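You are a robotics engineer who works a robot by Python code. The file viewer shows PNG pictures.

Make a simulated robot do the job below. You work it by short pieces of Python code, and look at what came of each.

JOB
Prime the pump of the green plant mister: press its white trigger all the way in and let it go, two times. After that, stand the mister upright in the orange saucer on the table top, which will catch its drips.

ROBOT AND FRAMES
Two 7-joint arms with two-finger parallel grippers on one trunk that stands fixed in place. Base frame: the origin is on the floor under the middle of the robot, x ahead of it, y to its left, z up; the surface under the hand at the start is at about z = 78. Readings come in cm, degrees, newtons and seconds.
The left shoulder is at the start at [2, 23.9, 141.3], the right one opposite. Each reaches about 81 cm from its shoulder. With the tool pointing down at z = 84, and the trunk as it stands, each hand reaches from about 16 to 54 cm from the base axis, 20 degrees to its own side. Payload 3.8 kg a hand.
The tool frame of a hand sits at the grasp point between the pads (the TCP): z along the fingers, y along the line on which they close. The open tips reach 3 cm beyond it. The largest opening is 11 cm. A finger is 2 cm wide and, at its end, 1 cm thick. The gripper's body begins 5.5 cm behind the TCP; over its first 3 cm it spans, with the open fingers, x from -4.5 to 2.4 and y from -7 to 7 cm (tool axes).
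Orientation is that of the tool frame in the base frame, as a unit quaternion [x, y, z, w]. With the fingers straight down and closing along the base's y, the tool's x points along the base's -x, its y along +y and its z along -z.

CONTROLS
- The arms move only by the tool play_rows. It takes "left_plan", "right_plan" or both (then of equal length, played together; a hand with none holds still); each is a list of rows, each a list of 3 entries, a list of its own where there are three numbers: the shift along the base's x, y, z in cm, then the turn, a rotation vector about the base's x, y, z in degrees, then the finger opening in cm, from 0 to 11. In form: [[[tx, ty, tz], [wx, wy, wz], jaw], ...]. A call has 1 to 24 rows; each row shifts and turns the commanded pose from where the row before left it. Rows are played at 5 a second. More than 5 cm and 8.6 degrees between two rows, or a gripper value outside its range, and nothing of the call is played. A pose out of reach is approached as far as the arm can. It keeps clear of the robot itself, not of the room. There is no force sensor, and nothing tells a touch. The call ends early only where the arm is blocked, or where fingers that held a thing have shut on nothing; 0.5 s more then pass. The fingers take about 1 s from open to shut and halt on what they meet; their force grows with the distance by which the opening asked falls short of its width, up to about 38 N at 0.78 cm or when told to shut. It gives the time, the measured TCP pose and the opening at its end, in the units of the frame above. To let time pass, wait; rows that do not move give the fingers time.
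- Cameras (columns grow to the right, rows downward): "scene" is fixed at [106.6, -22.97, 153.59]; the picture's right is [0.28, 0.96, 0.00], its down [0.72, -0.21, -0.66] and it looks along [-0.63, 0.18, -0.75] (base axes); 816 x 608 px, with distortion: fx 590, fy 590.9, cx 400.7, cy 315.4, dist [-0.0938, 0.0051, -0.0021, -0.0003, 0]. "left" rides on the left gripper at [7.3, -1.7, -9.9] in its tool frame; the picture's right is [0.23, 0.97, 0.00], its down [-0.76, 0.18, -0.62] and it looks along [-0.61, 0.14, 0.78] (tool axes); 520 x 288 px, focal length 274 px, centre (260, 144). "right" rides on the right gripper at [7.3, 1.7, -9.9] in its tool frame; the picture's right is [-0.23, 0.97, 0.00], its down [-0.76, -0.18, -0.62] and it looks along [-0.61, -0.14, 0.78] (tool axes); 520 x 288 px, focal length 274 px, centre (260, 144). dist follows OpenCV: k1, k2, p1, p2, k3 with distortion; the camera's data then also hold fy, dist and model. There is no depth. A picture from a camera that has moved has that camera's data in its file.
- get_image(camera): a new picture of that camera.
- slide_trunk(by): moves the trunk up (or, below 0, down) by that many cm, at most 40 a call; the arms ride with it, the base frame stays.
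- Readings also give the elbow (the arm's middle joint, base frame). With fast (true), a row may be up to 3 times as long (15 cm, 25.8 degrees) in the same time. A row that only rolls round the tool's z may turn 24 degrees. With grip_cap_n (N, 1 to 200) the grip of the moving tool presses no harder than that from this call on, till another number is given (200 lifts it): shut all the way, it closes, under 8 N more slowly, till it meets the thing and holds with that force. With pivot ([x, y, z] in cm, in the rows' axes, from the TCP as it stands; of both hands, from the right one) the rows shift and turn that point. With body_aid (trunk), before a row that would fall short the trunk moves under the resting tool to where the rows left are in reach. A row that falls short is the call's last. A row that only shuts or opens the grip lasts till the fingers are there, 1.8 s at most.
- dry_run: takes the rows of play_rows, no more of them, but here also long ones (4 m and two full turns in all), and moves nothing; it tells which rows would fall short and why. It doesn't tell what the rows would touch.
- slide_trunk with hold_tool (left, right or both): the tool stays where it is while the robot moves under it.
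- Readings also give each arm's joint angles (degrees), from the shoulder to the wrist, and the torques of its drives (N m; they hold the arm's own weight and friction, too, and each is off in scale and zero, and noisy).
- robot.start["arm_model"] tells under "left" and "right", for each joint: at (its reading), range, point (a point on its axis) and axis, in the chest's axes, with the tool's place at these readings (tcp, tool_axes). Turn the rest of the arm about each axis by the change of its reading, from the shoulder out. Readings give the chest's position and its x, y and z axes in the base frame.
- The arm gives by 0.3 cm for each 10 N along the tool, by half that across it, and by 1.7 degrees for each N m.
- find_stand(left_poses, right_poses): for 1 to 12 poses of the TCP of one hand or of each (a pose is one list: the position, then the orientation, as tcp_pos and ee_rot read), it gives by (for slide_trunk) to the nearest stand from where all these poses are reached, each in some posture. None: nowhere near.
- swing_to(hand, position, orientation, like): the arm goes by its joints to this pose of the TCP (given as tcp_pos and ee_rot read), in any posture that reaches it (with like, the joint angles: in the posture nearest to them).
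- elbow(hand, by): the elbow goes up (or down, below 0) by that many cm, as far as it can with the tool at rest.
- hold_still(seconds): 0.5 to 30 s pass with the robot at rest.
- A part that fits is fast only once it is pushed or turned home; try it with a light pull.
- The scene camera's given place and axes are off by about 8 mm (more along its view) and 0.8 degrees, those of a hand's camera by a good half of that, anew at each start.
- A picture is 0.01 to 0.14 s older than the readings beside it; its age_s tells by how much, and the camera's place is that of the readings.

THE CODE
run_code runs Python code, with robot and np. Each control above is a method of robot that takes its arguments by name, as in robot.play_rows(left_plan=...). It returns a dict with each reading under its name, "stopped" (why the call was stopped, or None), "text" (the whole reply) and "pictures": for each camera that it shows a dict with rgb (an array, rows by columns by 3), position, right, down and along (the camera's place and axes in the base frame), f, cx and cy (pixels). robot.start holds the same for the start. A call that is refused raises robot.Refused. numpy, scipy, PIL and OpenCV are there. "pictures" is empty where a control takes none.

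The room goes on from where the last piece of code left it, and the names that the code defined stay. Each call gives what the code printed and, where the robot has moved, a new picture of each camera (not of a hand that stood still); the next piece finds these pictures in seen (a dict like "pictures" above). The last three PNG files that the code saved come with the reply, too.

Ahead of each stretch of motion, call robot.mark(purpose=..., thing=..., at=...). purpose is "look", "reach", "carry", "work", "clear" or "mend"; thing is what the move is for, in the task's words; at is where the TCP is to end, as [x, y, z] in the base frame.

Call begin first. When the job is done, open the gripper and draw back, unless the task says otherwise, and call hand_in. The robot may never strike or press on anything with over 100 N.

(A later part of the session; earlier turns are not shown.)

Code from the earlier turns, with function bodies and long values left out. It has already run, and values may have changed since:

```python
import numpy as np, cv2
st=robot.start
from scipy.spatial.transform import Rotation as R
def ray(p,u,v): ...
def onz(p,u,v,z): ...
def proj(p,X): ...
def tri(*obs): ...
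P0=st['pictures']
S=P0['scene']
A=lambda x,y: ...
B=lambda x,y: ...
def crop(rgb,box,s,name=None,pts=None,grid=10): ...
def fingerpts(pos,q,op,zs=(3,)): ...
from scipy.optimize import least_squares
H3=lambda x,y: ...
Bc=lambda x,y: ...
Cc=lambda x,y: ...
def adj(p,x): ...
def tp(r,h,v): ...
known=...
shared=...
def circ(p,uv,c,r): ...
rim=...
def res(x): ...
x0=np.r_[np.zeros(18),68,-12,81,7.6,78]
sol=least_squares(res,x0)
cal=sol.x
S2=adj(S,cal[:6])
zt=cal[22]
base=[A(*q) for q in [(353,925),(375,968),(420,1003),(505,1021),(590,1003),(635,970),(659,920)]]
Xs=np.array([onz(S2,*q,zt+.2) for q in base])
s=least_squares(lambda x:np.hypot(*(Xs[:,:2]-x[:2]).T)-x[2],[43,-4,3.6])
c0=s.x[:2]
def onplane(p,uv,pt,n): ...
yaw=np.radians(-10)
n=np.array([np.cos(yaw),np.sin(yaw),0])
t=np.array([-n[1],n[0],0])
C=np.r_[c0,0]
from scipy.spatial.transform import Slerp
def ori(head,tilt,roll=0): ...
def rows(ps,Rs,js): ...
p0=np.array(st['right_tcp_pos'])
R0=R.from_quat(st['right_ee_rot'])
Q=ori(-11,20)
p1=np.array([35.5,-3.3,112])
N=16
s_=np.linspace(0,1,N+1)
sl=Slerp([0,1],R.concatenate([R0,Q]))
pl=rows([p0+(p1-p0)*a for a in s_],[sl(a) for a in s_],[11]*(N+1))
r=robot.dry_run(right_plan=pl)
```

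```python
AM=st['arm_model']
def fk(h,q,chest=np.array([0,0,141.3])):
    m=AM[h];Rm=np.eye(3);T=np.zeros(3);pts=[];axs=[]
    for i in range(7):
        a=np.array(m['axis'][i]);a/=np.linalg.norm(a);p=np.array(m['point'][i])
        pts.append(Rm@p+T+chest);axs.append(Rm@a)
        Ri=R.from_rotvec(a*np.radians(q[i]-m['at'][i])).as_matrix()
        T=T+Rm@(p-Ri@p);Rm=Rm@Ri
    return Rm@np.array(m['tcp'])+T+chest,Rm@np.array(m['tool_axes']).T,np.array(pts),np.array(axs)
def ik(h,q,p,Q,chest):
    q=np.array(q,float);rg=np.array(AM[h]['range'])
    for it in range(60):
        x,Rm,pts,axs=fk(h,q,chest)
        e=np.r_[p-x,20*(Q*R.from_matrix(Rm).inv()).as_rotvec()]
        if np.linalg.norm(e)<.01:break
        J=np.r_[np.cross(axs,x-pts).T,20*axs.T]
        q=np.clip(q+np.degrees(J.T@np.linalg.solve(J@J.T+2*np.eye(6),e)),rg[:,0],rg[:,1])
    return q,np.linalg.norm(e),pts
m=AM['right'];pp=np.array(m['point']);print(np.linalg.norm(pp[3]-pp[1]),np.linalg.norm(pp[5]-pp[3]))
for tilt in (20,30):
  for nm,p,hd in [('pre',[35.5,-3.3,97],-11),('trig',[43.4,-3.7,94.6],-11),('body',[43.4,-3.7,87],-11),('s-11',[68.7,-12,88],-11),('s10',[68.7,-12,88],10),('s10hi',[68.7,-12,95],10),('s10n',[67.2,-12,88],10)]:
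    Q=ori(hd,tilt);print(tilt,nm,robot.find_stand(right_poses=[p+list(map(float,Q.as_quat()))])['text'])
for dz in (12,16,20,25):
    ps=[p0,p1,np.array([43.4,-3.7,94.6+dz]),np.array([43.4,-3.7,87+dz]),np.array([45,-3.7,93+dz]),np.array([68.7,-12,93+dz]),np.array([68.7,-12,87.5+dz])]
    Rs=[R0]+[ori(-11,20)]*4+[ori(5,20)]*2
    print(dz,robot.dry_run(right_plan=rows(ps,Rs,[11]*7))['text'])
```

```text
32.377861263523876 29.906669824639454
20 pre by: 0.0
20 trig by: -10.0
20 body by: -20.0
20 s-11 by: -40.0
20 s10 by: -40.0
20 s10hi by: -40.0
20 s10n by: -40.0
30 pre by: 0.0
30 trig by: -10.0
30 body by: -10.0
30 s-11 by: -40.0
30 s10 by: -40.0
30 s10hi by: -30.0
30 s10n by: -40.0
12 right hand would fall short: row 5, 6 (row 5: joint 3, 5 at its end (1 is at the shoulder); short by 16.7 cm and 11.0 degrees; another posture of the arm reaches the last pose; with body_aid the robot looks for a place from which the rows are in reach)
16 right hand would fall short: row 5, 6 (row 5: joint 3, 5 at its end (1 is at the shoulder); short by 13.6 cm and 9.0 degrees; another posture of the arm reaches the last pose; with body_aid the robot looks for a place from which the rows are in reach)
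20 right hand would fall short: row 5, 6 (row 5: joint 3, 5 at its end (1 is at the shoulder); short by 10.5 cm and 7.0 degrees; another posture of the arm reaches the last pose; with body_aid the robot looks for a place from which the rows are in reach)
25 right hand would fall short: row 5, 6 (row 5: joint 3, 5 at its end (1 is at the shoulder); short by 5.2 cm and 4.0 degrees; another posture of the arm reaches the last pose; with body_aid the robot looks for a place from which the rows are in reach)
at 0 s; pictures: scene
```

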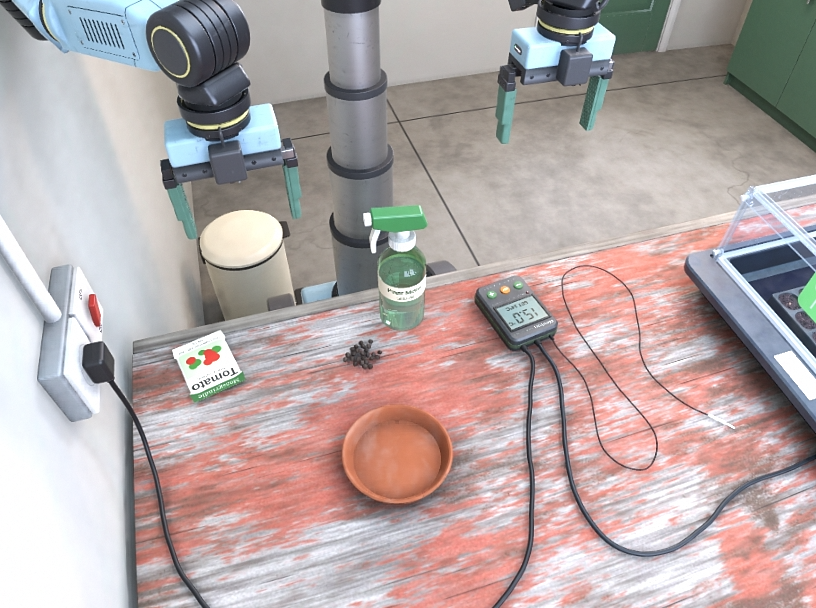

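```python
for q4 in (2,10,20,30,40,60):
    q=np.array(AM['right']['at']);q[3]=q4;_,_,pts,_=fk('right',q);print(q4,np.linalg.norm(pts[5]-pts[1]))
def dense(ps,Rs,js=None,dl=3.,da=6.):
    P=[np.array(ps[0],float)];Q=[Rs[0]];idx=[];J=[js[0] if js else 11]
    for i in range(len(ps)-1):
        a,b=np.array(ps[i],float),np.array(ps[i+1],float)
        n=int(np.ceil(max(np.linalg.norm(b-a)/dl,np.degrees((Rs[i+1]*Rs[i].inv()).magnitude())/da,1)))
        sl=Slerp([0,1],R.concatenate([Rs[i],Rs[i+1]]))
        for k in range(1,n+1):
            P.append(a+(b-a)*k/n);Q.append(sl(k/n));J.append(js[i]+(js[i+1]-js[i])*k/n if js else 11)
        idx.append(len(P)-1)
    return P,Q,J,idx
def sim(h,q,ps,Rs,chest=np.array([0,0,141.3])):
    P,Q,J,idx=dense(ps,Rs)
    for i in range(len(P)):
        q,e,pts=ik(h,q,P[i],Q[i],chest)
        if i in idx: print('  ',P[i],q.round(0),round(e,2),'elbow',pts[3].round(0))
    return q
for dz in (20,25,30):
    ps=[p0,p1+[0,0,dz-15],np.array([43.4,-3.7,94.6+dz]),np.array([43.4,-3.7,87+dz]),np.array([45,-3.7,93+dz]),np.array([68.7,-12,93+dz]),np.array([68.7,-12,87.5+dz])]
    Rs=[R0]+[ori(-11,20)]*4+[ori(5,20)]*2
    print(dz);sim('right',AM['right']['at'],ps,Rs)
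```

```text
2 62.09618843095777
10 62.28252270179154
20 62.08944314568121
30 61.42458015909076
40 60.29301865488991
60 56.66793765837236
20
   [ 35.5  -3.3 117. ] [  97.  -10. -133.  125. -142.  115.  -24.] 0.01 elbow [ 33. -16. 143.]
   [ 43.4  -3.7 114.6] [  98.   -6. -138.  113. -148.  100.  -30.] 0.0 elbow [ 34. -18. 144.]
   [ 43.4  -3.7 107. ] [  87.  -10. -144.  102. -153.   98.  -27.] 0.0 elbow [ 33. -17. 137.]
   [ 45.   -3.7 113. ] [  96.   -7. -140.  109. -150.   97.  -30.] 0.0 elbow [ 34. -18. 143.]
   [ 68.7 -12.  113. ] [  94.    6. -147.   69. -164.   43.  -36.] 4.19 elbow [ 34. -26. 141.]
   [ 68.7 -12.  107.5] [  86.    3. -147.   59. -164.   41.  -31.] 6.0 elbow [ 34. -24. 137.]
25
   [ 35.5  -3.3 122. ] [ 104.   -7. -126.  130. -137.  115.  -27.] 0.01 elbow [ 33. -17. 147.]
   [ 43.4  -3.7 119.6] [ 105.   -4. -133.  119. -144.  101.  -33.] 0.0 elbow [ 33. -20. 148.]
   [ 43.4  -3.7 112. ] [  94.   -8. -140.  110. -150.  100.  -29.] 0.0 elbow [ 34. -18. 141.]
   [ 45.   -3.7 118. ] [ 103.   -4. -135.  115. -146.   98.  -33.] 0.0 elbow [ 34. -20. 147.]
   [ 68.7 -12.  118. ] [ 102.    8. -147.   75. -164.   42.  -40.] 2.57 elbow [ 34. -27. 145.]
   [ 68.7 -12.  112.5] [  94.    6. -147.   68. -164.   43.  -35.] 4.35 elbow [ 34. -25. 141.]
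30
   [ 35.5  -3.3 127. ] [ 111.   -4. -119.  134. -132.  115.  -31.] 0.01 elbow [ 32. -19. 151.]
   [ 43.4  -3.7 124.6] [ 110.    0. -127.  123. -141.  101.  -38.] 0.0 elbow [ 33. -22. 151.]
   [ 43.4  -3.7 117. ] [ 100.   -4. -135.  116. -148.  101.  -33.] 0.0 elbow [ 34. -19. 145.]
   [ 45.   -3.7 123. ] [ 109.   -0. -129.  119. -143.   99.  -38.] 0.0 elbow [ 33. -22. 150.]
   [ 68.7 -12.  123. ] [ 106.   12. -142.   80. -164.   42.  -50.] 0.74 elbow [ 33. -29. 148.]
   [ 68.7 -12.  117.5] [ 101.    8. -147.   75. -164.   42.  -40.] 2.74 elbow [ 34. -27. 145.]
at 0 s; pictures: none, as the robot has not moved
```

```python
for tilt in (30,35):
  for dz in (20,25,30,35):
    for hd in (-11,10,25):
        Q=ori(-11,tilt);pre=np.array([43.4,-3.7,94.6+dz])-9*Q.apply([0,0,1])
        ps=[p0,pre,np.array([43.4,-3.7,94.6+dz]),np.array([42.7,-3.6,87.5+dz]),np.array([44,-3.7,93+dz]),np.array([68,-12,93+dz]),np.array([68,-12,88+dz])]
        Rs=[R0]+[Q]*4+[ori(hd,tilt)]*2
        P,Qs,J,idx=dense(ps,Rs,dl=5,da=8.5)
        if len(P)>25: P,Qs,J,idx=dense(ps,Rs,dl=6,da=10)
        print(tilt,dz,hd,idx,robot.dry_run(right_plan=rows(P,Qs,J))['text'][:190])
```

```text
30 20 -11 [8, 10, 12, 14, 20, 21] every row is in reach
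30 20 10 [8, 10, 12, 14, 20, 21] right hand would fall short: row 20, 21 (row 20: joint 5 at its end (1 is at the shoulder); short by 4.0 cm and 4.0 degrees; another posture of the arm reaches the last pose; with body_aid t
30 20 25 [8, 10, 12, 14, 20, 21] right hand would fall short: row 18, 19, 20, 21 (row 18: joint 3, 5 at its end (1 is at the shoulder); short by 4.2 cm and 6.0 degrees; another posture of the arm reaches the last pose; with
30 25 -11 [8, 10, 12, 14, 20, 21] every row is in reach
30 25 10 [8, 10, 12, 14, 20, 21] every row is in reach
30 25 25 [8, 10, 12, 14, 20, 21] every row is in reach
30 30 -11 [8, 10, 12, 14, 20, 21] every row is in reach
30 30 10 [8, 10, 12, 14, 20, 21] every row is in reach
30 30 25 [8, 10, 12, 14, 20, 21] every row is in reach
30 35 -11 [8, 10, 12, 14, 20, 21] every row is in reach
30 35 10 [8, 10, 12, 14, 20, 21] every row is in reach
30 35 25 [8, 10, 12, 14, 20, 21] every row is in reach
35 20 -11 [7, 9, 11, 13, 19, 20] every row is in reach
35 20 10 [7, 9, 11, 13, 19, 20] every row is in reach
35 20 25 [7, 9, 11, 13, 19, 20] every row is in reach
35 25 -11 [7, 9, 11, 13, 19, 20] every row is in reach
35 25 10 [7, 9, 11, 13, 19, 20] every row is in reach
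35 25 25 [7, 9, 11, 13, 19, 20] every row is in reach
35 30 -11 [7, 9, 11, 13, 19, 20] every row is in reach
35 30 10 [7, 9, 11, 13, 19, 20] every row is in reach
35 30 25 [7, 9, 11, 13, 19, 20] every row is in reach
35 35 -11 [8, 10, 12, 14, 20, 21] every row is in reach
35 35 10 [8, 10, 12, 14, 20, 21] every row is in reach
35 35 25 [8, 10, 12, 14, 20, 21] every row is in reach
at 0 s; pictures: scene
```

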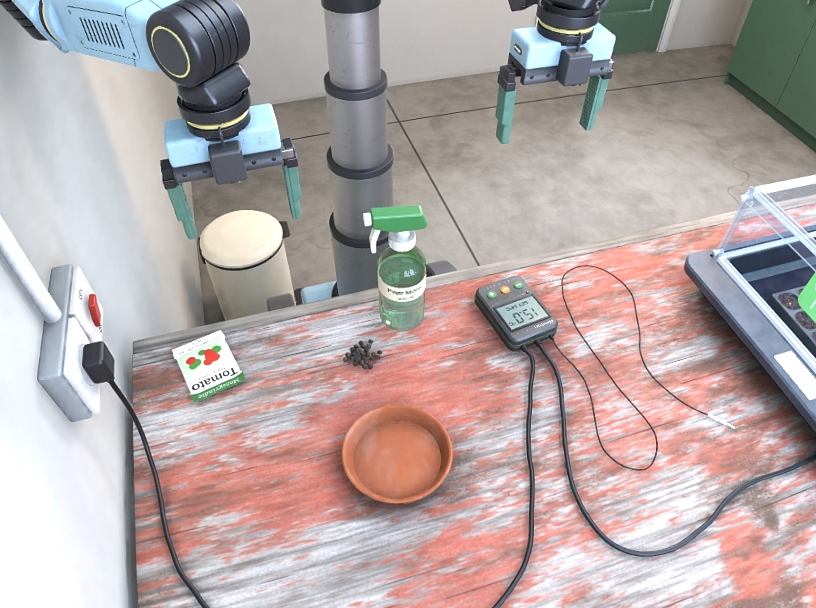

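```python
print(robot.dry_run(left_plan=[[[0,0,4],[0,0,0],11]]*6)['text'])
print('lcd',tri((S2,*shared[0][0][1]),(adj(P0['left'],cal[6:12]),*shared[0][1][1])))
DZ=23
Qa=ori(-11,30);za=Qa.apply([0,0,1]);ya=Qa.apply([0,1,0])
G=np.array([43.4,-3.7,94.6])-1.3*ya
pre=G-9*za+[0,0,DZ];print(pre)
N=14;u=np.linspace(0,1,N+1);e=u*u*(3-2*u)
sl=Slerp([0,1],R.concatenate([R0,Qa]))
Pp=[p0+(pre-p0)*np.array([a**1.6,1-(1-a)**1.4,a]) for a in e];Qp=[sl(a**1.2) for a in e]
plan1=rows(Pp,Qp,[11]*(N+1))
print(max(np.linalg.norm(r[0]) for r in plan1),max(np.linalg.norm(r[1]) for r in plan1))
ps=[pre,G+[0,0,DZ],np.array([42.7,-3.6,87.5+DZ]),np.array([44,-3.7,93+DZ]),np.array([68,-12,93+DZ]),np.array([68,-12,88+DZ])]
P,Qs,J,idx=dense(ps,[Qa]*6,dl=7)
print(len(P),robot.dry_run(right_plan=plan1+rows(P,Qs,J))['text'])
q=AM['right']['at']
for a,b in zip(Pp,Qp):
    q,e_,pts=ik('right',q,a,b,np.array([0,0,141.3]));print(a,q.round(0),pts[3])
```

```text
every row is in reach
lcd (array([49.05, 10.43, 81.22]), [np.float64(0.015509599930854245), np.float64(0.01550959993085836)])
[ 35.5   -3.49 122.1 ]
3.1410264203175675 6.907504689223494
11 every row is in reach
[ 49.71 -24.77 111.03] [  61.   40.  -65.   87. -112.   93. -138.] [ 25.65 -42.52 129.4 ]
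[ 49.69 -24.34 111.19] [  61.   40.  -65.   88. -113.   93. -138.] [ 25.74 -42.39 129.39]
[ 49.57 -23.14 111.64] [  61.   39.  -65.   90. -114.   93. -135.] [ 25.93 -42.12 129.35]
[ 49.24 -21.34 112.34] [  61.   38.  -66.   93. -116.   93. -131.] [ 26.13 -41.79 129.25]
[ 48.64 -19.11 113.22] [  61.   37.  -66.   98. -119.   93. -125.] [ 26.38 -41.35 129.1 ]
[ 47.73 -16.62 114.26] [  61.   36.  -67.  104. -124.   94. -118.] [ 26.71 -40.72 128.89]
[ 46.51 -14.05 115.39] [  61.   34.  -69.  110. -130.   96. -110.] [ 27.18 -39.79 128.61]
[ 45.02 -11.55 116.56] [  61.   32.  -71.  116. -137.   99. -103.] [ 27.79 -38.48 128.26]
[ 43.33  -9.26 117.74] [  62.   28.  -74.  121. -145.  104.  -96.] [ 28.51 -36.75 127.89]
[ 41.52  -7.28 118.87] [  62.   25.  -78.  125. -152.  109.  -90.] [ 29.24 -34.71 127.55]
[ 39.73  -5.7  119.91] [  63.   21.  -82.  128. -159.  115.  -86.] [ 29.88 -32.56 127.31]
[ 38.09  -4.56 120.79] [  77.   17.  -98.  130. -153.  115.  -67.] [ 32.86 -30.3  133.89]
[ 36.74  -3.86 121.49] [  88.   10. -108.  131. -146.  115.  -53.] [ 34.19 -26.91 139.49]
[ 35.83  -3.55 121.94] [  94.    6. -114.  132. -142.  115.  -44.] [ 34.35 -24.29 142.55]
[ 35.5   -3.49 122.1 ] [  96.    4. -115.  132. -140.  115.  -41.] [ 34.29 -23.34 143.56]
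at 0 s; pictures: scene
```

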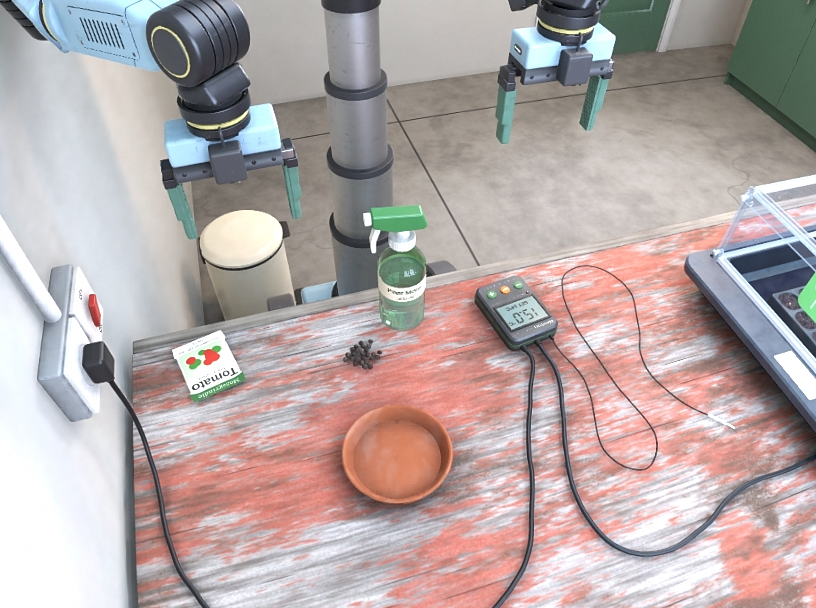

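```python
DZ=24
pre=G-9*za;print(pre)
N=13;u=np.linspace(0,1,N+1);e=u*u*(3-2*u)
Pp=[p0+(pre-p0)*np.array([a**1.0,1-(1-a)**1.15,a**2.2]) for a in e];Qp=[sl(a**1.2) for a in e]
plan1=rows(Pp,Qp,[11]*(N+1))
print(max(np.linalg.norm(r[0]) for r in plan1),max(np.linalg.norm(r[1]) for r in plan1))
ps=[pre,pre+[0,0,DZ],G+[0,0,DZ],np.array([42.7,-3.6,87.5+DZ]),np.array([44,-3.7,93+DZ]),np.array([68,-12,93+DZ]),np.array([68,-12,88+DZ])]
P,Qs,J,idx=dense(ps,[Qa]*7,dl=8.1)
print(idx,robot.dry_run(right_plan=plan1+rows(P,Qs,J))['text'])
head=np.array([np.array([43.4,-3.7,z])+a*ya for a in np.linspace(-5.5,3.5,10) for z in (94,97,100.2)])
q=AM['right']['at']
for a,b in zip(Pp,Qp):
    q,e_,pts=ik('right',q,a,b,np.array([0,0,141.3]))
    F=np.r_[fingerpts(a,b.as_quat(),11,zs=(3,0,-3,-6)),[a+b.apply([9,1.7,-9])]]
    print(a,q.round(0),pts[3],np.linalg.norm(F[:,None]-head[None],axis=2).min().round(1))
```

```text
[35.5  -3.49 99.1 ]
3.307215229866968 7.45119668172138
Traceback (most recent call last):
  File "code11", line 10, in <module>
    print(idx,robot.dry_run(right_plan=plan1+rows(P,Qs,J))['text'])
              ~~~~~~~~~~~~~^^^^^^^^^^^^^^^^^^^^^^^^^^^^^^^
Refused: the rows must be a list of 1 to 24 entries
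at 0 s; pictures: none, as the robot has not moved
```

```python
P,Qs,J,idx=dense(ps,[Qa]*7,dl=9.1)
print(idx,robot.dry_run(right_plan=plan1+rows(P,Qs,J))['text'])
head=np.array([np.array([43.4,-3.7,z])+a*ya for a in np.linspace(-5.5,3.5,10) for z in (94,97,100.2)])
q=AM['right']['at']
for a,b in zip(Pp,Qp):
    q,e_,pts=ik('right',q,a,b,np.array([0,0,141.3]))
    F=np.r_[fingerpts(a,b.as_quat(),11,zs=(3,0,-3,-6)),[a+b.apply([9,1.7,-9])]]
    print(a,q.round(0),pts[3],np.linalg.norm(F[:,None]-head[None],axis=2).min().round(1))
```

```text
[3, 4, 5, 6, 9, 10] every row is in reach
[ 49.71 -24.77 111.03] [  61.   40.  -65.   87. -112.   93. -138.] [ 25.65 -42.52 129.4 ] 13.6
[ 49.47 -24.36 111.03] [  60.   40.  -65.   88. -113.   93. -137.] [ 25.59 -42.53 129.31] 13.3
[ 48.8  -23.22 111.  ] [  60.   40.  -66.   92. -114.   93. -134.] [ 25.38 -42.61 129.02] 12.2
[ 47.79 -21.5  110.88] [  58.   40.  -66.   97. -118.   92. -129.] [ 25.08 -42.66 128.54] 10.7
[ 46.5  -19.35 110.58] [  57.   40.  -68.  103. -123.   91. -122.] [ 24.79 -42.51 127.82] 9.0
[ 45.02 -16.92 109.99] [  55.   39.  -70.  109. -131.   90. -114.] [ 24.58 -41.98 126.77] 7.2
[ 43.42 -14.36 109.05] [  53.   37.  -73.  114. -142.   91. -106.] [ 24.44 -40.91 125.33] 5.8
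[ 41.79 -11.82 107.73] [  50.   34.  -78.  117. -154.   92.  -98.] [ 24.24 -39.27 123.5 ] 4.3
[ 40.19  -9.44 106.09] [  53.   30.  -89.  118. -164.   93.  -87.] [ 25.4  -37.34 123.42] 3.1
[ 38.71  -7.33 104.24] [  67.   21. -114.  115. -164.   93.  -63.] [ 30.22 -32.87 128.22] 2.9
[ 37.42  -5.62 102.36] [  72.   10. -126.  111. -164.   96.  -48.] [ 31.96 -27.34 129.51] 2.9
[ 36.41  -4.39 100.71] [  71.    3. -133.  107. -164.  100.  -39.] [ 31.91 -23.26 128.92] 3.8
[35.74 -3.68 99.54] [  70.   -2. -137.  103. -164.  102.  -35.] [ 31.39 -20.91 128.05] 4.7
[35.5  -3.49 99.1 ] [  69.   -3. -138.  101. -164.  103.  -34.] [ 31.14 -20.14 127.68] 5.0
at 0 s; pictures: scene
```

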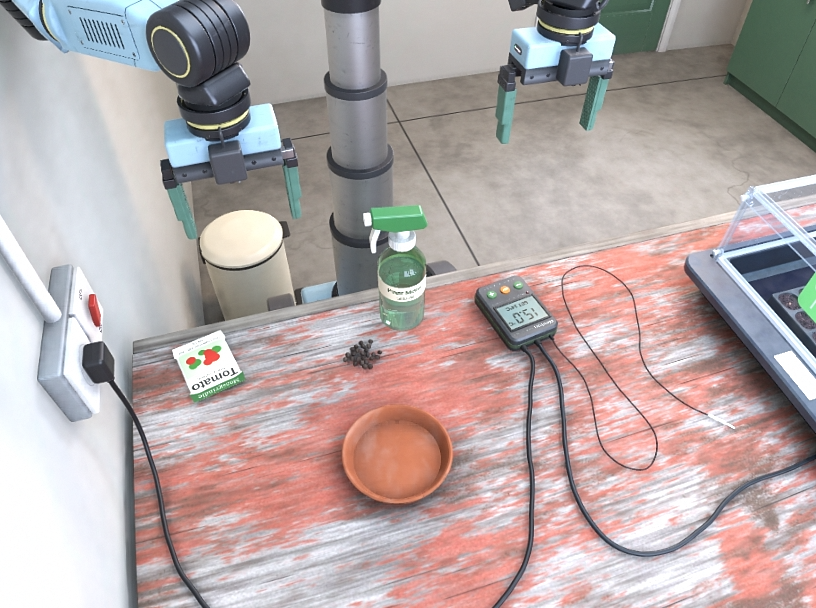

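```python
pre=G-12*za
N=14;u=np.linspace(0,1,N+1);e=u*u*(3-2*u)
Pp=[p0+(pre-p0)*np.array([a**1.05,1-(1-a)**1.2,a**3]) for a in e];Qp=[sl(a**1.3) for a in e]
plan1=rows(Pp,Qp,[11]*(N+1))
clr=min(np.linalg.norm(fingerpts(a,b.as_quat(),11,zs=(3,0,-3,-6))[:,None]-head[None],axis=2).min() for a,b in zip(Pp,Qp))
ps=[pre,pre+[0,0,DZ],G+[0,0,DZ],np.array([42.7,-3.6,87.5+DZ]),np.array([68,-12,93+DZ]),np.array([68,-12,88+DZ])]
P,Qs,J,idx=dense(ps,[Qa]*6,dl=9.2)
txt=robot.dry_run(right_plan=plan1+rows(P,Qs,J))['text'];print(clr,txt)
def show(r):
    for k in ('stopped','time','right_tcp_pos','right_ee_rot','right_opening','right_joint angles','right_joint torques','right_elbow','left_tcp_pos','chest position'): print(k,r.get(k))
if clr>4 and txt.startswith('every'):
    robot.mark(purpose='reach',thing='white trigger of the green plant mister',at=[float(v) for v in pre])
    r=robot.play_rows(right_plan=plan1);show(r);r1=r
```

```text
5.497330001650461 every row is in reach
stopped None
time 3.3
right_tcp_pos [32.8, -3.07, 100.49]
right_ee_rot [0.083, 0.862, -0.048, 0.497]
right_opening 11.0
right_joint angles [68.6, -4.4, -137.3, 106.1, -162.9, 108.3, -32.5]
right_joint torques [11.45, -1.73, 4.62, 2.15, -0.59, 0.51, 0.03]
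right_elbow [30.99, -19.43, 127.61]
left_tcp_pos [46.27, 14.74, 113.9]
chest position [-0.03, -0.01, 141.27]
at 3 s; pictures: scene, right
```

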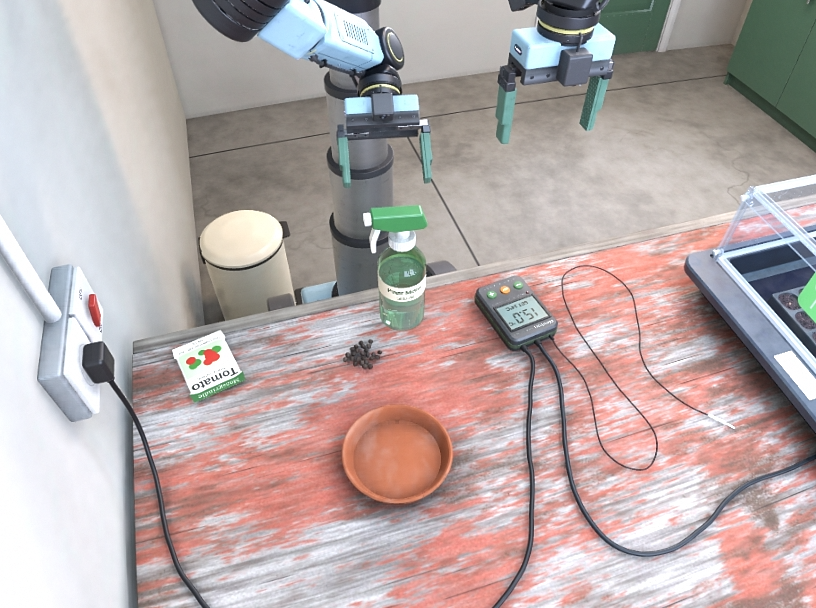

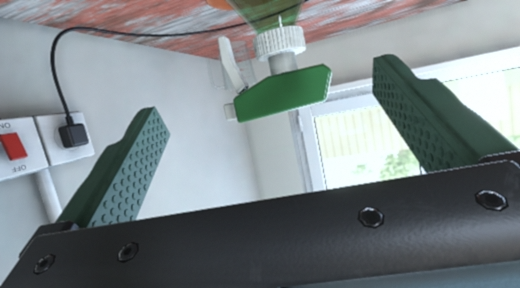

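```python
P1=dict(seen)
crop(P1['right']['rgb'],(205,0,345,130),8,'a.png')
crop(P1['scene']['rgb'],(330,150,450,280),9,'b.png',pts=proj(S2,fingerpts(r1['right_tcp_pos'],r1['right_ee_rot'],11)))
```

```text
at 3 s; pictures: a.png, b.png
```

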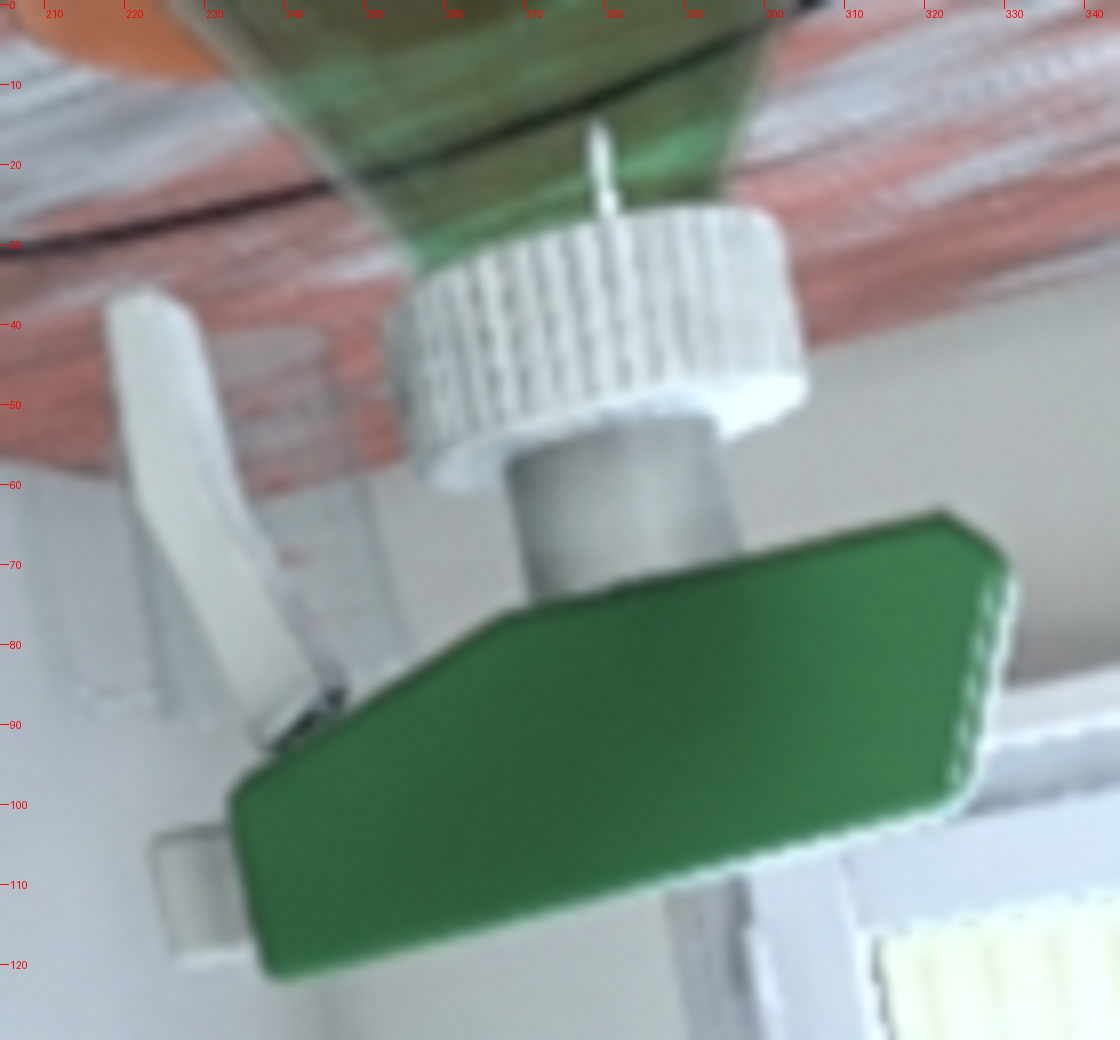

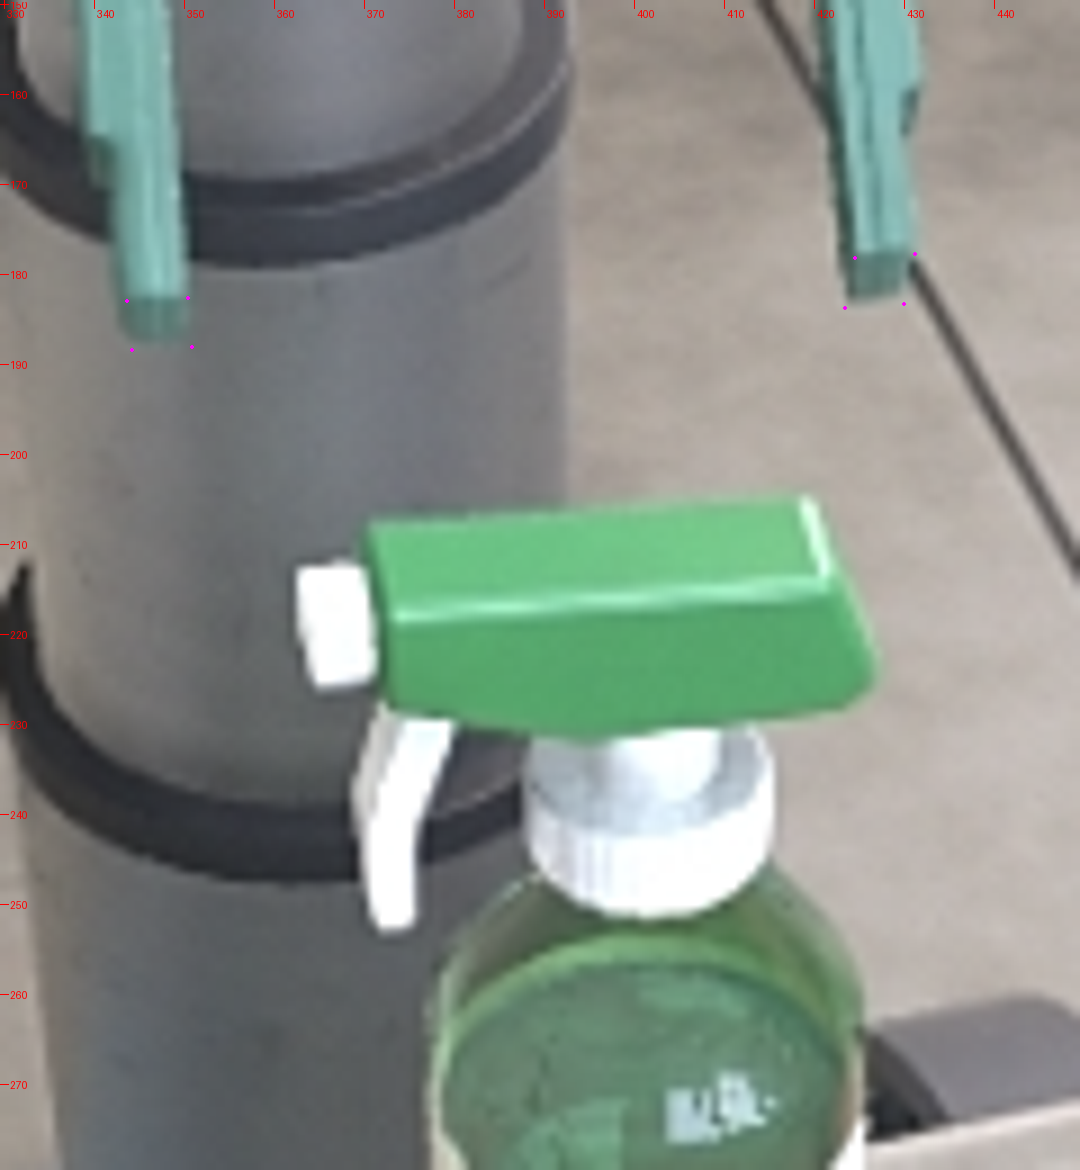

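```python
Rc=adj(P1['right'],cal[12:18])
Ra=lambda x,y:(205+x/8-.5,y/8-.5)
Sb=lambda x,y:(330+x/9-.5,150+y/9-.5)
for nm,a,b in [('head front top near',(266,983),(367,522)),('head rear top near',(968,806),(812,494)),('collar top centre',(610,432),(649,772)),('trig tip',(148,295),(391,915))]:
    print(nm,tri((Rc,*Ra(*a)),(S2,*Sb(*b))))
n=np.array([np.cos(np.radians(-11)),np.sin(np.radians(-11)),0]);t=ya
for name,q,off in [('collar top L',(415,478),0),('collar top R',(808,388),0),('collar bot L',(385,322),0),('collar bot R',(780,225),0),('stem L',(505,470),0),('stem R',(718,425),0),('neck R',(722,200),0),('neck L',(418,275),0),('sh R',(780,20),0),('sh L',(175,10),0),('trig tip front',(105,305),-.6),('trig tip back',(170,298),-.6),('trig bend front',(132,495),-.6),('trig top front',(260,745),-.6),('trig top back',(320,690),-.6),('trig top back far',(345,675),.6),('nozzle',(160,900),-.5),('head bot',(700,568),-1.2),('head top',(600,900),-1.2)]:
    X=onplane(Rc,Ra(*q),C+off*n,n);print(name,round((X-C)@t,2),round(X[2],2))
print(robot.dry_run(right_plan=rows(P,Qs,J))['text'])
```

```text
head front top near (array([ 41.88,  -7.83, 100.34]), [np.float64(0.014126062480795376), np.float64(0.01412606248079804)])
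head rear top near (array([42.77, -0.9 , 99.99]), [np.float64(0.0019527970278734026), np.float64(0.0019527970278766275)])
collar top centre (array([43.68, -3.78, 95.74]), [np.float64(0.04702153068943335), np.float64(0.047021530689426744)])
trig tip (array([43.22, -8.05, 93.36]), [np.float64(0.0229616551110731), np.float64(0.02296165511106899)])
collar top L -1.91 95.8
collar top R 1.97 95.81
collar bot L -1.89 94.3
collar bot R 1.98 94.29
stem L -1.03 95.92
stem R 1.07 95.96
neck R 1.49 93.95
neck L -1.49 93.95
sh R 2.3 92.51
sh L -3.28 91.05
trig tip front -4.45 93.68
trig tip back -3.81 93.76
trig bend front -4.59 95.45
trig top front -3.87 98.04
trig top back -3.18 97.64
trig top back far -3.07 97.46
nozzle -5.22 99.32
head bot 0.62 97.35
head top -0.87 100.16
every row is in reach
at 3 s; pictures: scene
```

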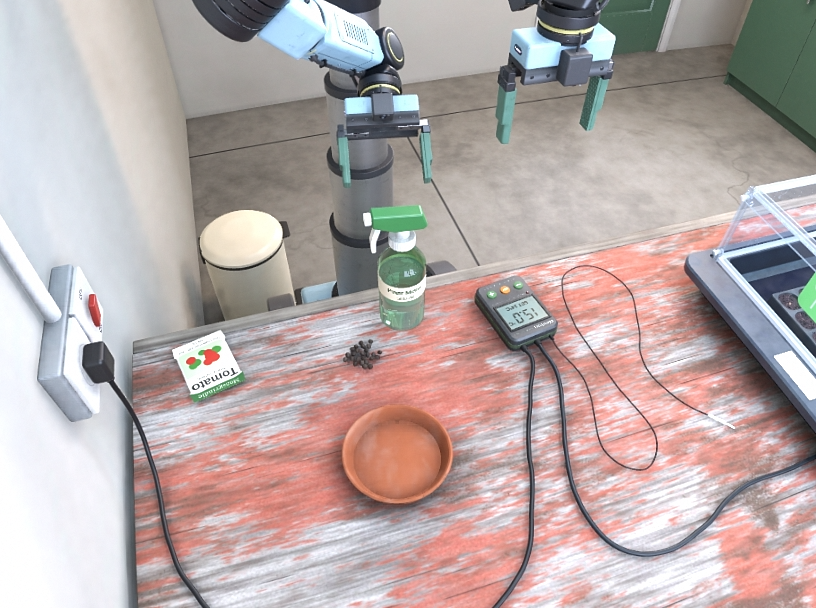

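```python
robot.mark(purpose='reach',thing='green plant mister',at=[float(v) for v in pre])
r=robot.slide_trunk(by=-25,hold_tool='both');print(r['text'])
```

```text
time: 7.4
left_tcp_pos: [46.39, 14.73, 114.0]
left_ee_rot: [0.001, 1.0, -0.001, 0.0]
left_opening: 11.01
left_joint angles: [94.3, 29.1, -66.5, 89.7, 94.1, -115.4, 62.4]
left_joint torques: [14.68, -0.45, 7.01, -1.86, 0.05, -0.21, 0.0]
left_elbow: [31.08, 37.06, 119.97]
right_tcp_pos: [32.87, -3.11, 100.55]
right_ee_rot: [0.082, 0.862, -0.048, 0.498]
right_opening: 11.0
right_joint angles: [104.2, -0.6, -112.5, 136.0, -128.5, 115.4, -33.8]
right_joint torques: [11.96, 1.55, 5.17, -0.42, -0.46, 0.55, -0.04]
right_elbow: [33.38, -20.61, 123.11]
trunk travel left (down, up): [-26.0, 31.0]
chest position: [0.13, -0.05, 116.63]
chest axes: [[1.0, 0.0, 0.0], [0.0, 1.0, 0.0], [0.0, 0.0, 1.0]]
at 7 s; pictures: scene
```

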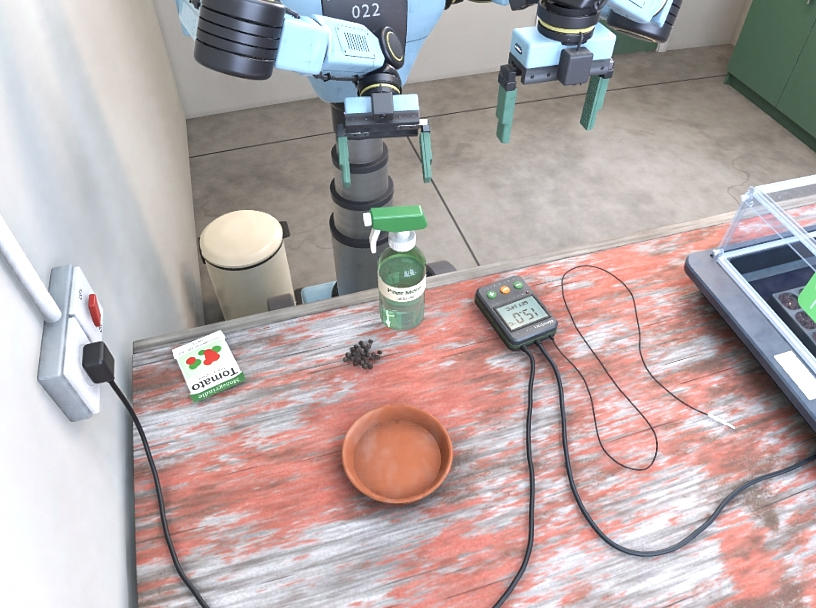

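```python
C=np.array([43.55,-3.75,0])
def Qr(roll): return R.from_rotvec(n*np.radians(roll))*Qa
def pose(tt,z,roll,ahead=1.0):
    Q=Qr(roll);return C+tt*t+[0,0,z]-ahead*Q.apply([0,0,1]),Q
print(Qr(7).apply([0,1,0]))
cur=np.array(r['right_tcp_pos']);curQ=R.from_quat(r['right_ee_rot'])
def ease(pa,Qa_,ja,pb,Qb,jb,N):
    u=np.linspace(0,1,N+1);e=u*u*(3-2*u);sl=Slerp([0,1],R.concatenate([Qa_,Qb]))
    return [pa+(pb-pa)*a for a in e],[sl(a) for a in e],[ja+(jb-ja)*a for a in u]
pg,Qg=pose(-1.25,93.95,7)
plan=rows(*ease(cur,curQ,11,pg,Qg,8.2,8))
pb,Qb=pose(0,87,0)
P,Qs,J,idx=dense([pg,pb,pb+[1,0,6],np.array([68,-12,93.5]),np.array([68,-12,88])],[Qg]+[Qa]*4,dl=4)
txt=robot.dry_run(right_plan=plan+rows(P,Qs,J))['text'];print(pg,txt)
if txt.startswith('every'):
    robot.mark(purpose='reach',thing='white trigger of the green plant mister',at=[float(v) for v in pg])
    r=robot.play_rows(right_plan=plan);show(r);r2=r
```

```text
[0.19 0.97 0.12]
[42.45 -4.87 94.45] every row is in reach
stopped None
time 9.3
right_tcp_pos [42.5, -4.8, 94.32]
right_ee_rot [0.115, 0.858, 0.003, 0.5]
right_opening 8.2
right_joint angles [107.4, 3.3, -130.7, 124.0, -143.0, 91.6, -29.7]
right_joint torques [13.49, 1.45, 4.4, -0.22, -0.66, 0.49, 0.06]
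right_elbow [33.51, -23.39, 124.08]
left_tcp_pos [46.4, 14.72, 113.97]
chest position [0.06, -0.09, 116.29]
at 9 s; pictures: scene, right
```

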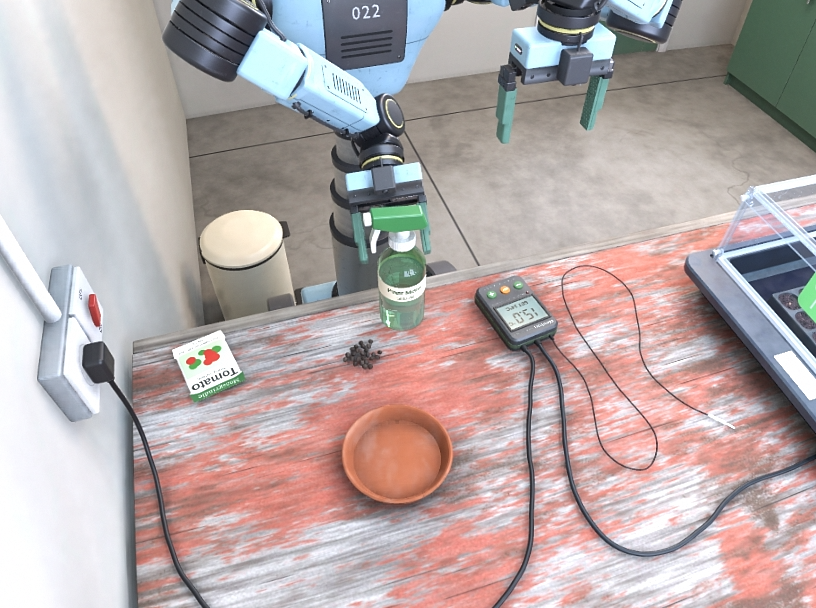

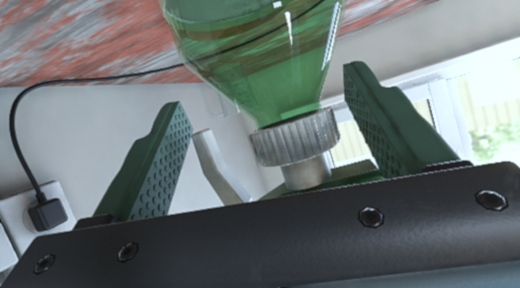

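```python
P2=dict(seen);Rc2=adj(P2['right'],cal[12:18])
def padline(r):
    out=[];Q=R.from_quat(r['right_ee_rot']);z=Q.apply([0,0,1])
    for s in(-1,1):
        for x in(-1,0,1):
            X=tp(r,'right',[x,s*r['right_opening']/2,0]);X=X+z*((C-X)@n)/(z@n);out.append(X)
    return np.array(out)
pl=padline(r2);print([(round((X-C)@t,2),round(X[2],2)) for X in pl])
mod=[C+a*t+[0,0,z]+o*n for a,z,o in [(1.95,95.8,0),(1.95,94.25,0),(-1.95,95.8,0),(-1.95,94.25,0),(-4.45,93.68,-.6),(-4.59,95.45,-.6),(-4.45,93.68,.6)]]
crop(P2['right']['rgb'],(140,40,400,220),5,'a.png',pts=proj(Rc2,np.r_[pl,mod]),grid=20)
crop(P2['scene']['rgb'],(335,185,455,335),8,'b.png')
```

```text
[(np.float64(-5.39), np.float64(94.48)), (np.float64(-5.25), np.float64(93.33)), (np.float64(-5.11), np.float64(92.19)), (np.float64(2.75), np.float64(95.49)), (np.float64(2.89), np.float64(94.35)), (np.float64(3.03), np.float64(93.2))]
at 9 s; pictures: a.png, b.png
```

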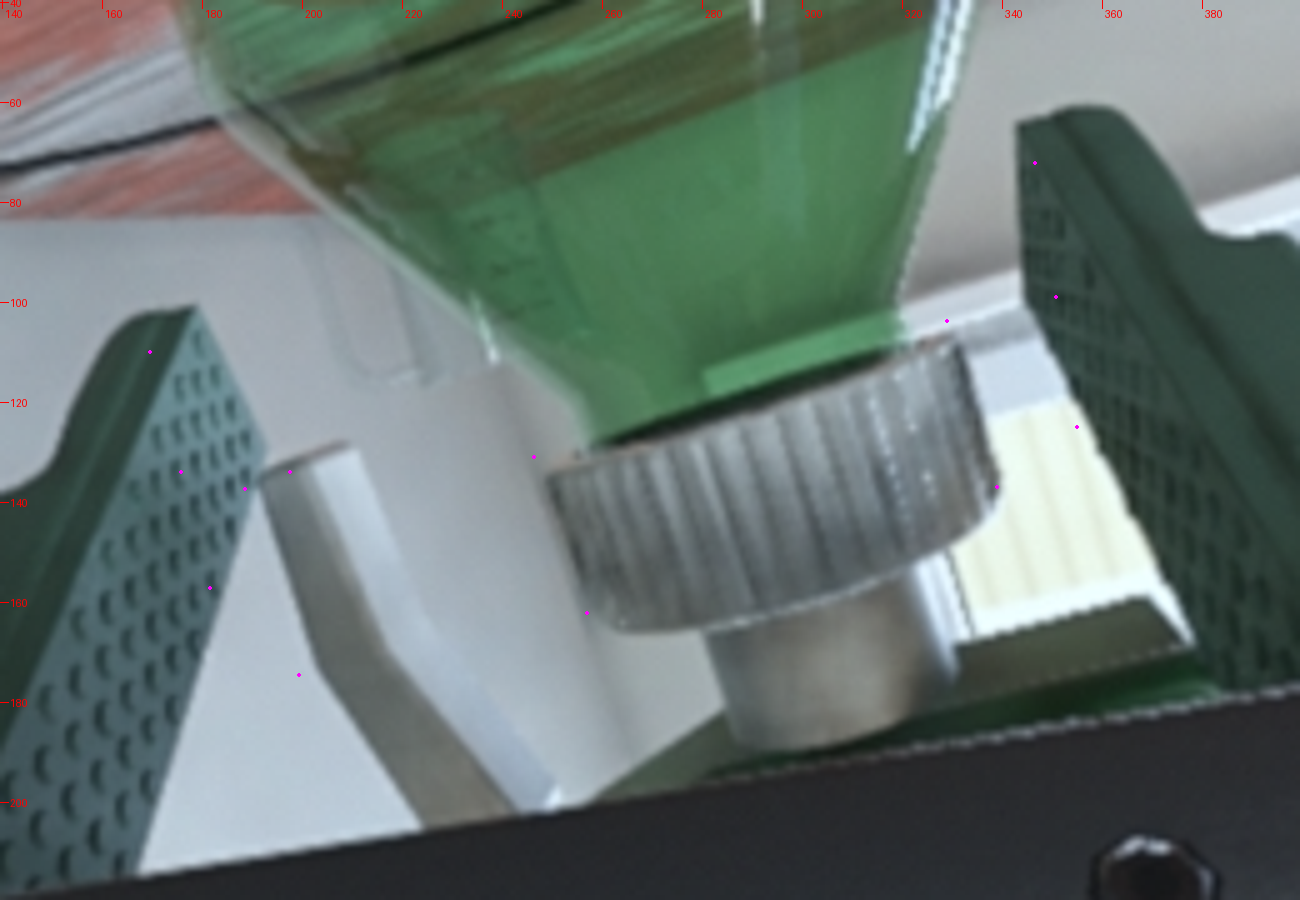

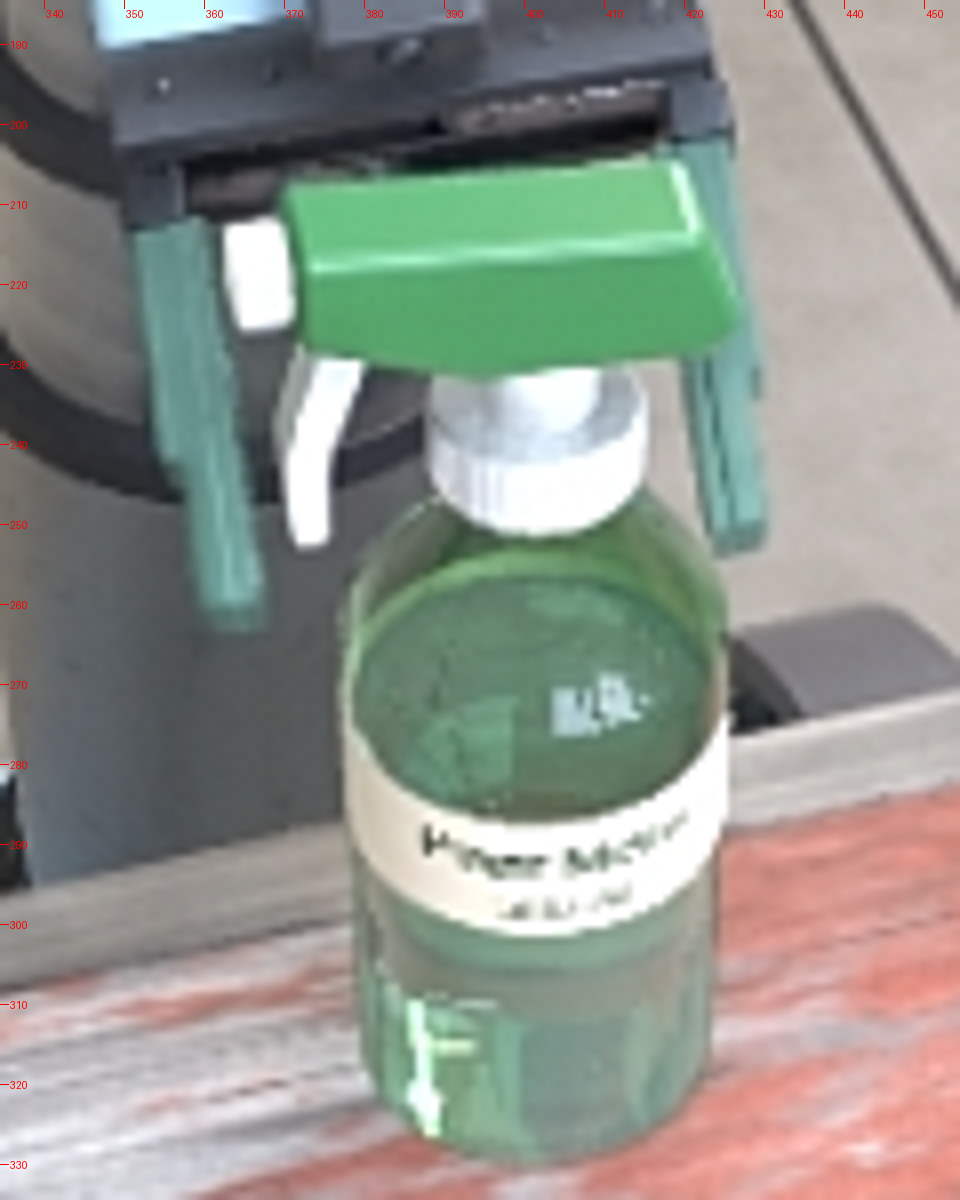

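```python
def L(v): return [float(a) for a in v]
robot.mark(purpose='work',thing='white trigger of the green plant mister',at=L(pg+0.68*t+[0,0,.15]))
seq=[(7.3,.04,.08),(6.5,.04,.07),(6.1,.08,0),(5.7,.15,0),(5.3,.15,0),(4.9,.15,0),(4.5,.07,0),(3.8,0,0),(3.8,0,0)]
r=robot.play_rows(right_plan=[[L(s*t+[0,0,dz]),[0,0,0],j] for j,s,dz in seq]);show(r);r3=r
def look():
    global PR,PS
    PR=robot.get_image(camera='right')['pictures']['right'];PS=robot.get_image(camera='scene')['pictures']['scene']
    crop(PR['rgb'],(140,40,400,220),5,'a.png',grid=20)
    crop(PS['rgb'],(335,185,455,335),8,'b.png')
look()
```

```text
stopped None
time 12.3
right_tcp_pos [42.7, -4.21, 94.6]
right_ee_rot [0.116, 0.857, 0.003, 0.501]
right_opening 5.44
right_joint angles [107.3, 2.5, -130.0, 122.9, -142.3, 91.6, -30.2]
right_joint torques [12.36, -0.01, 5.07, -0.81, -0.85, -0.14, 0.13]
right_elbow [33.65, -23.08, 124.21]
left_tcp_pos [46.37, 14.71, 113.97]
chest position [0.03, -0.11, 116.29]
at 12 s; pictures: scene, right, a.png, b.png
```

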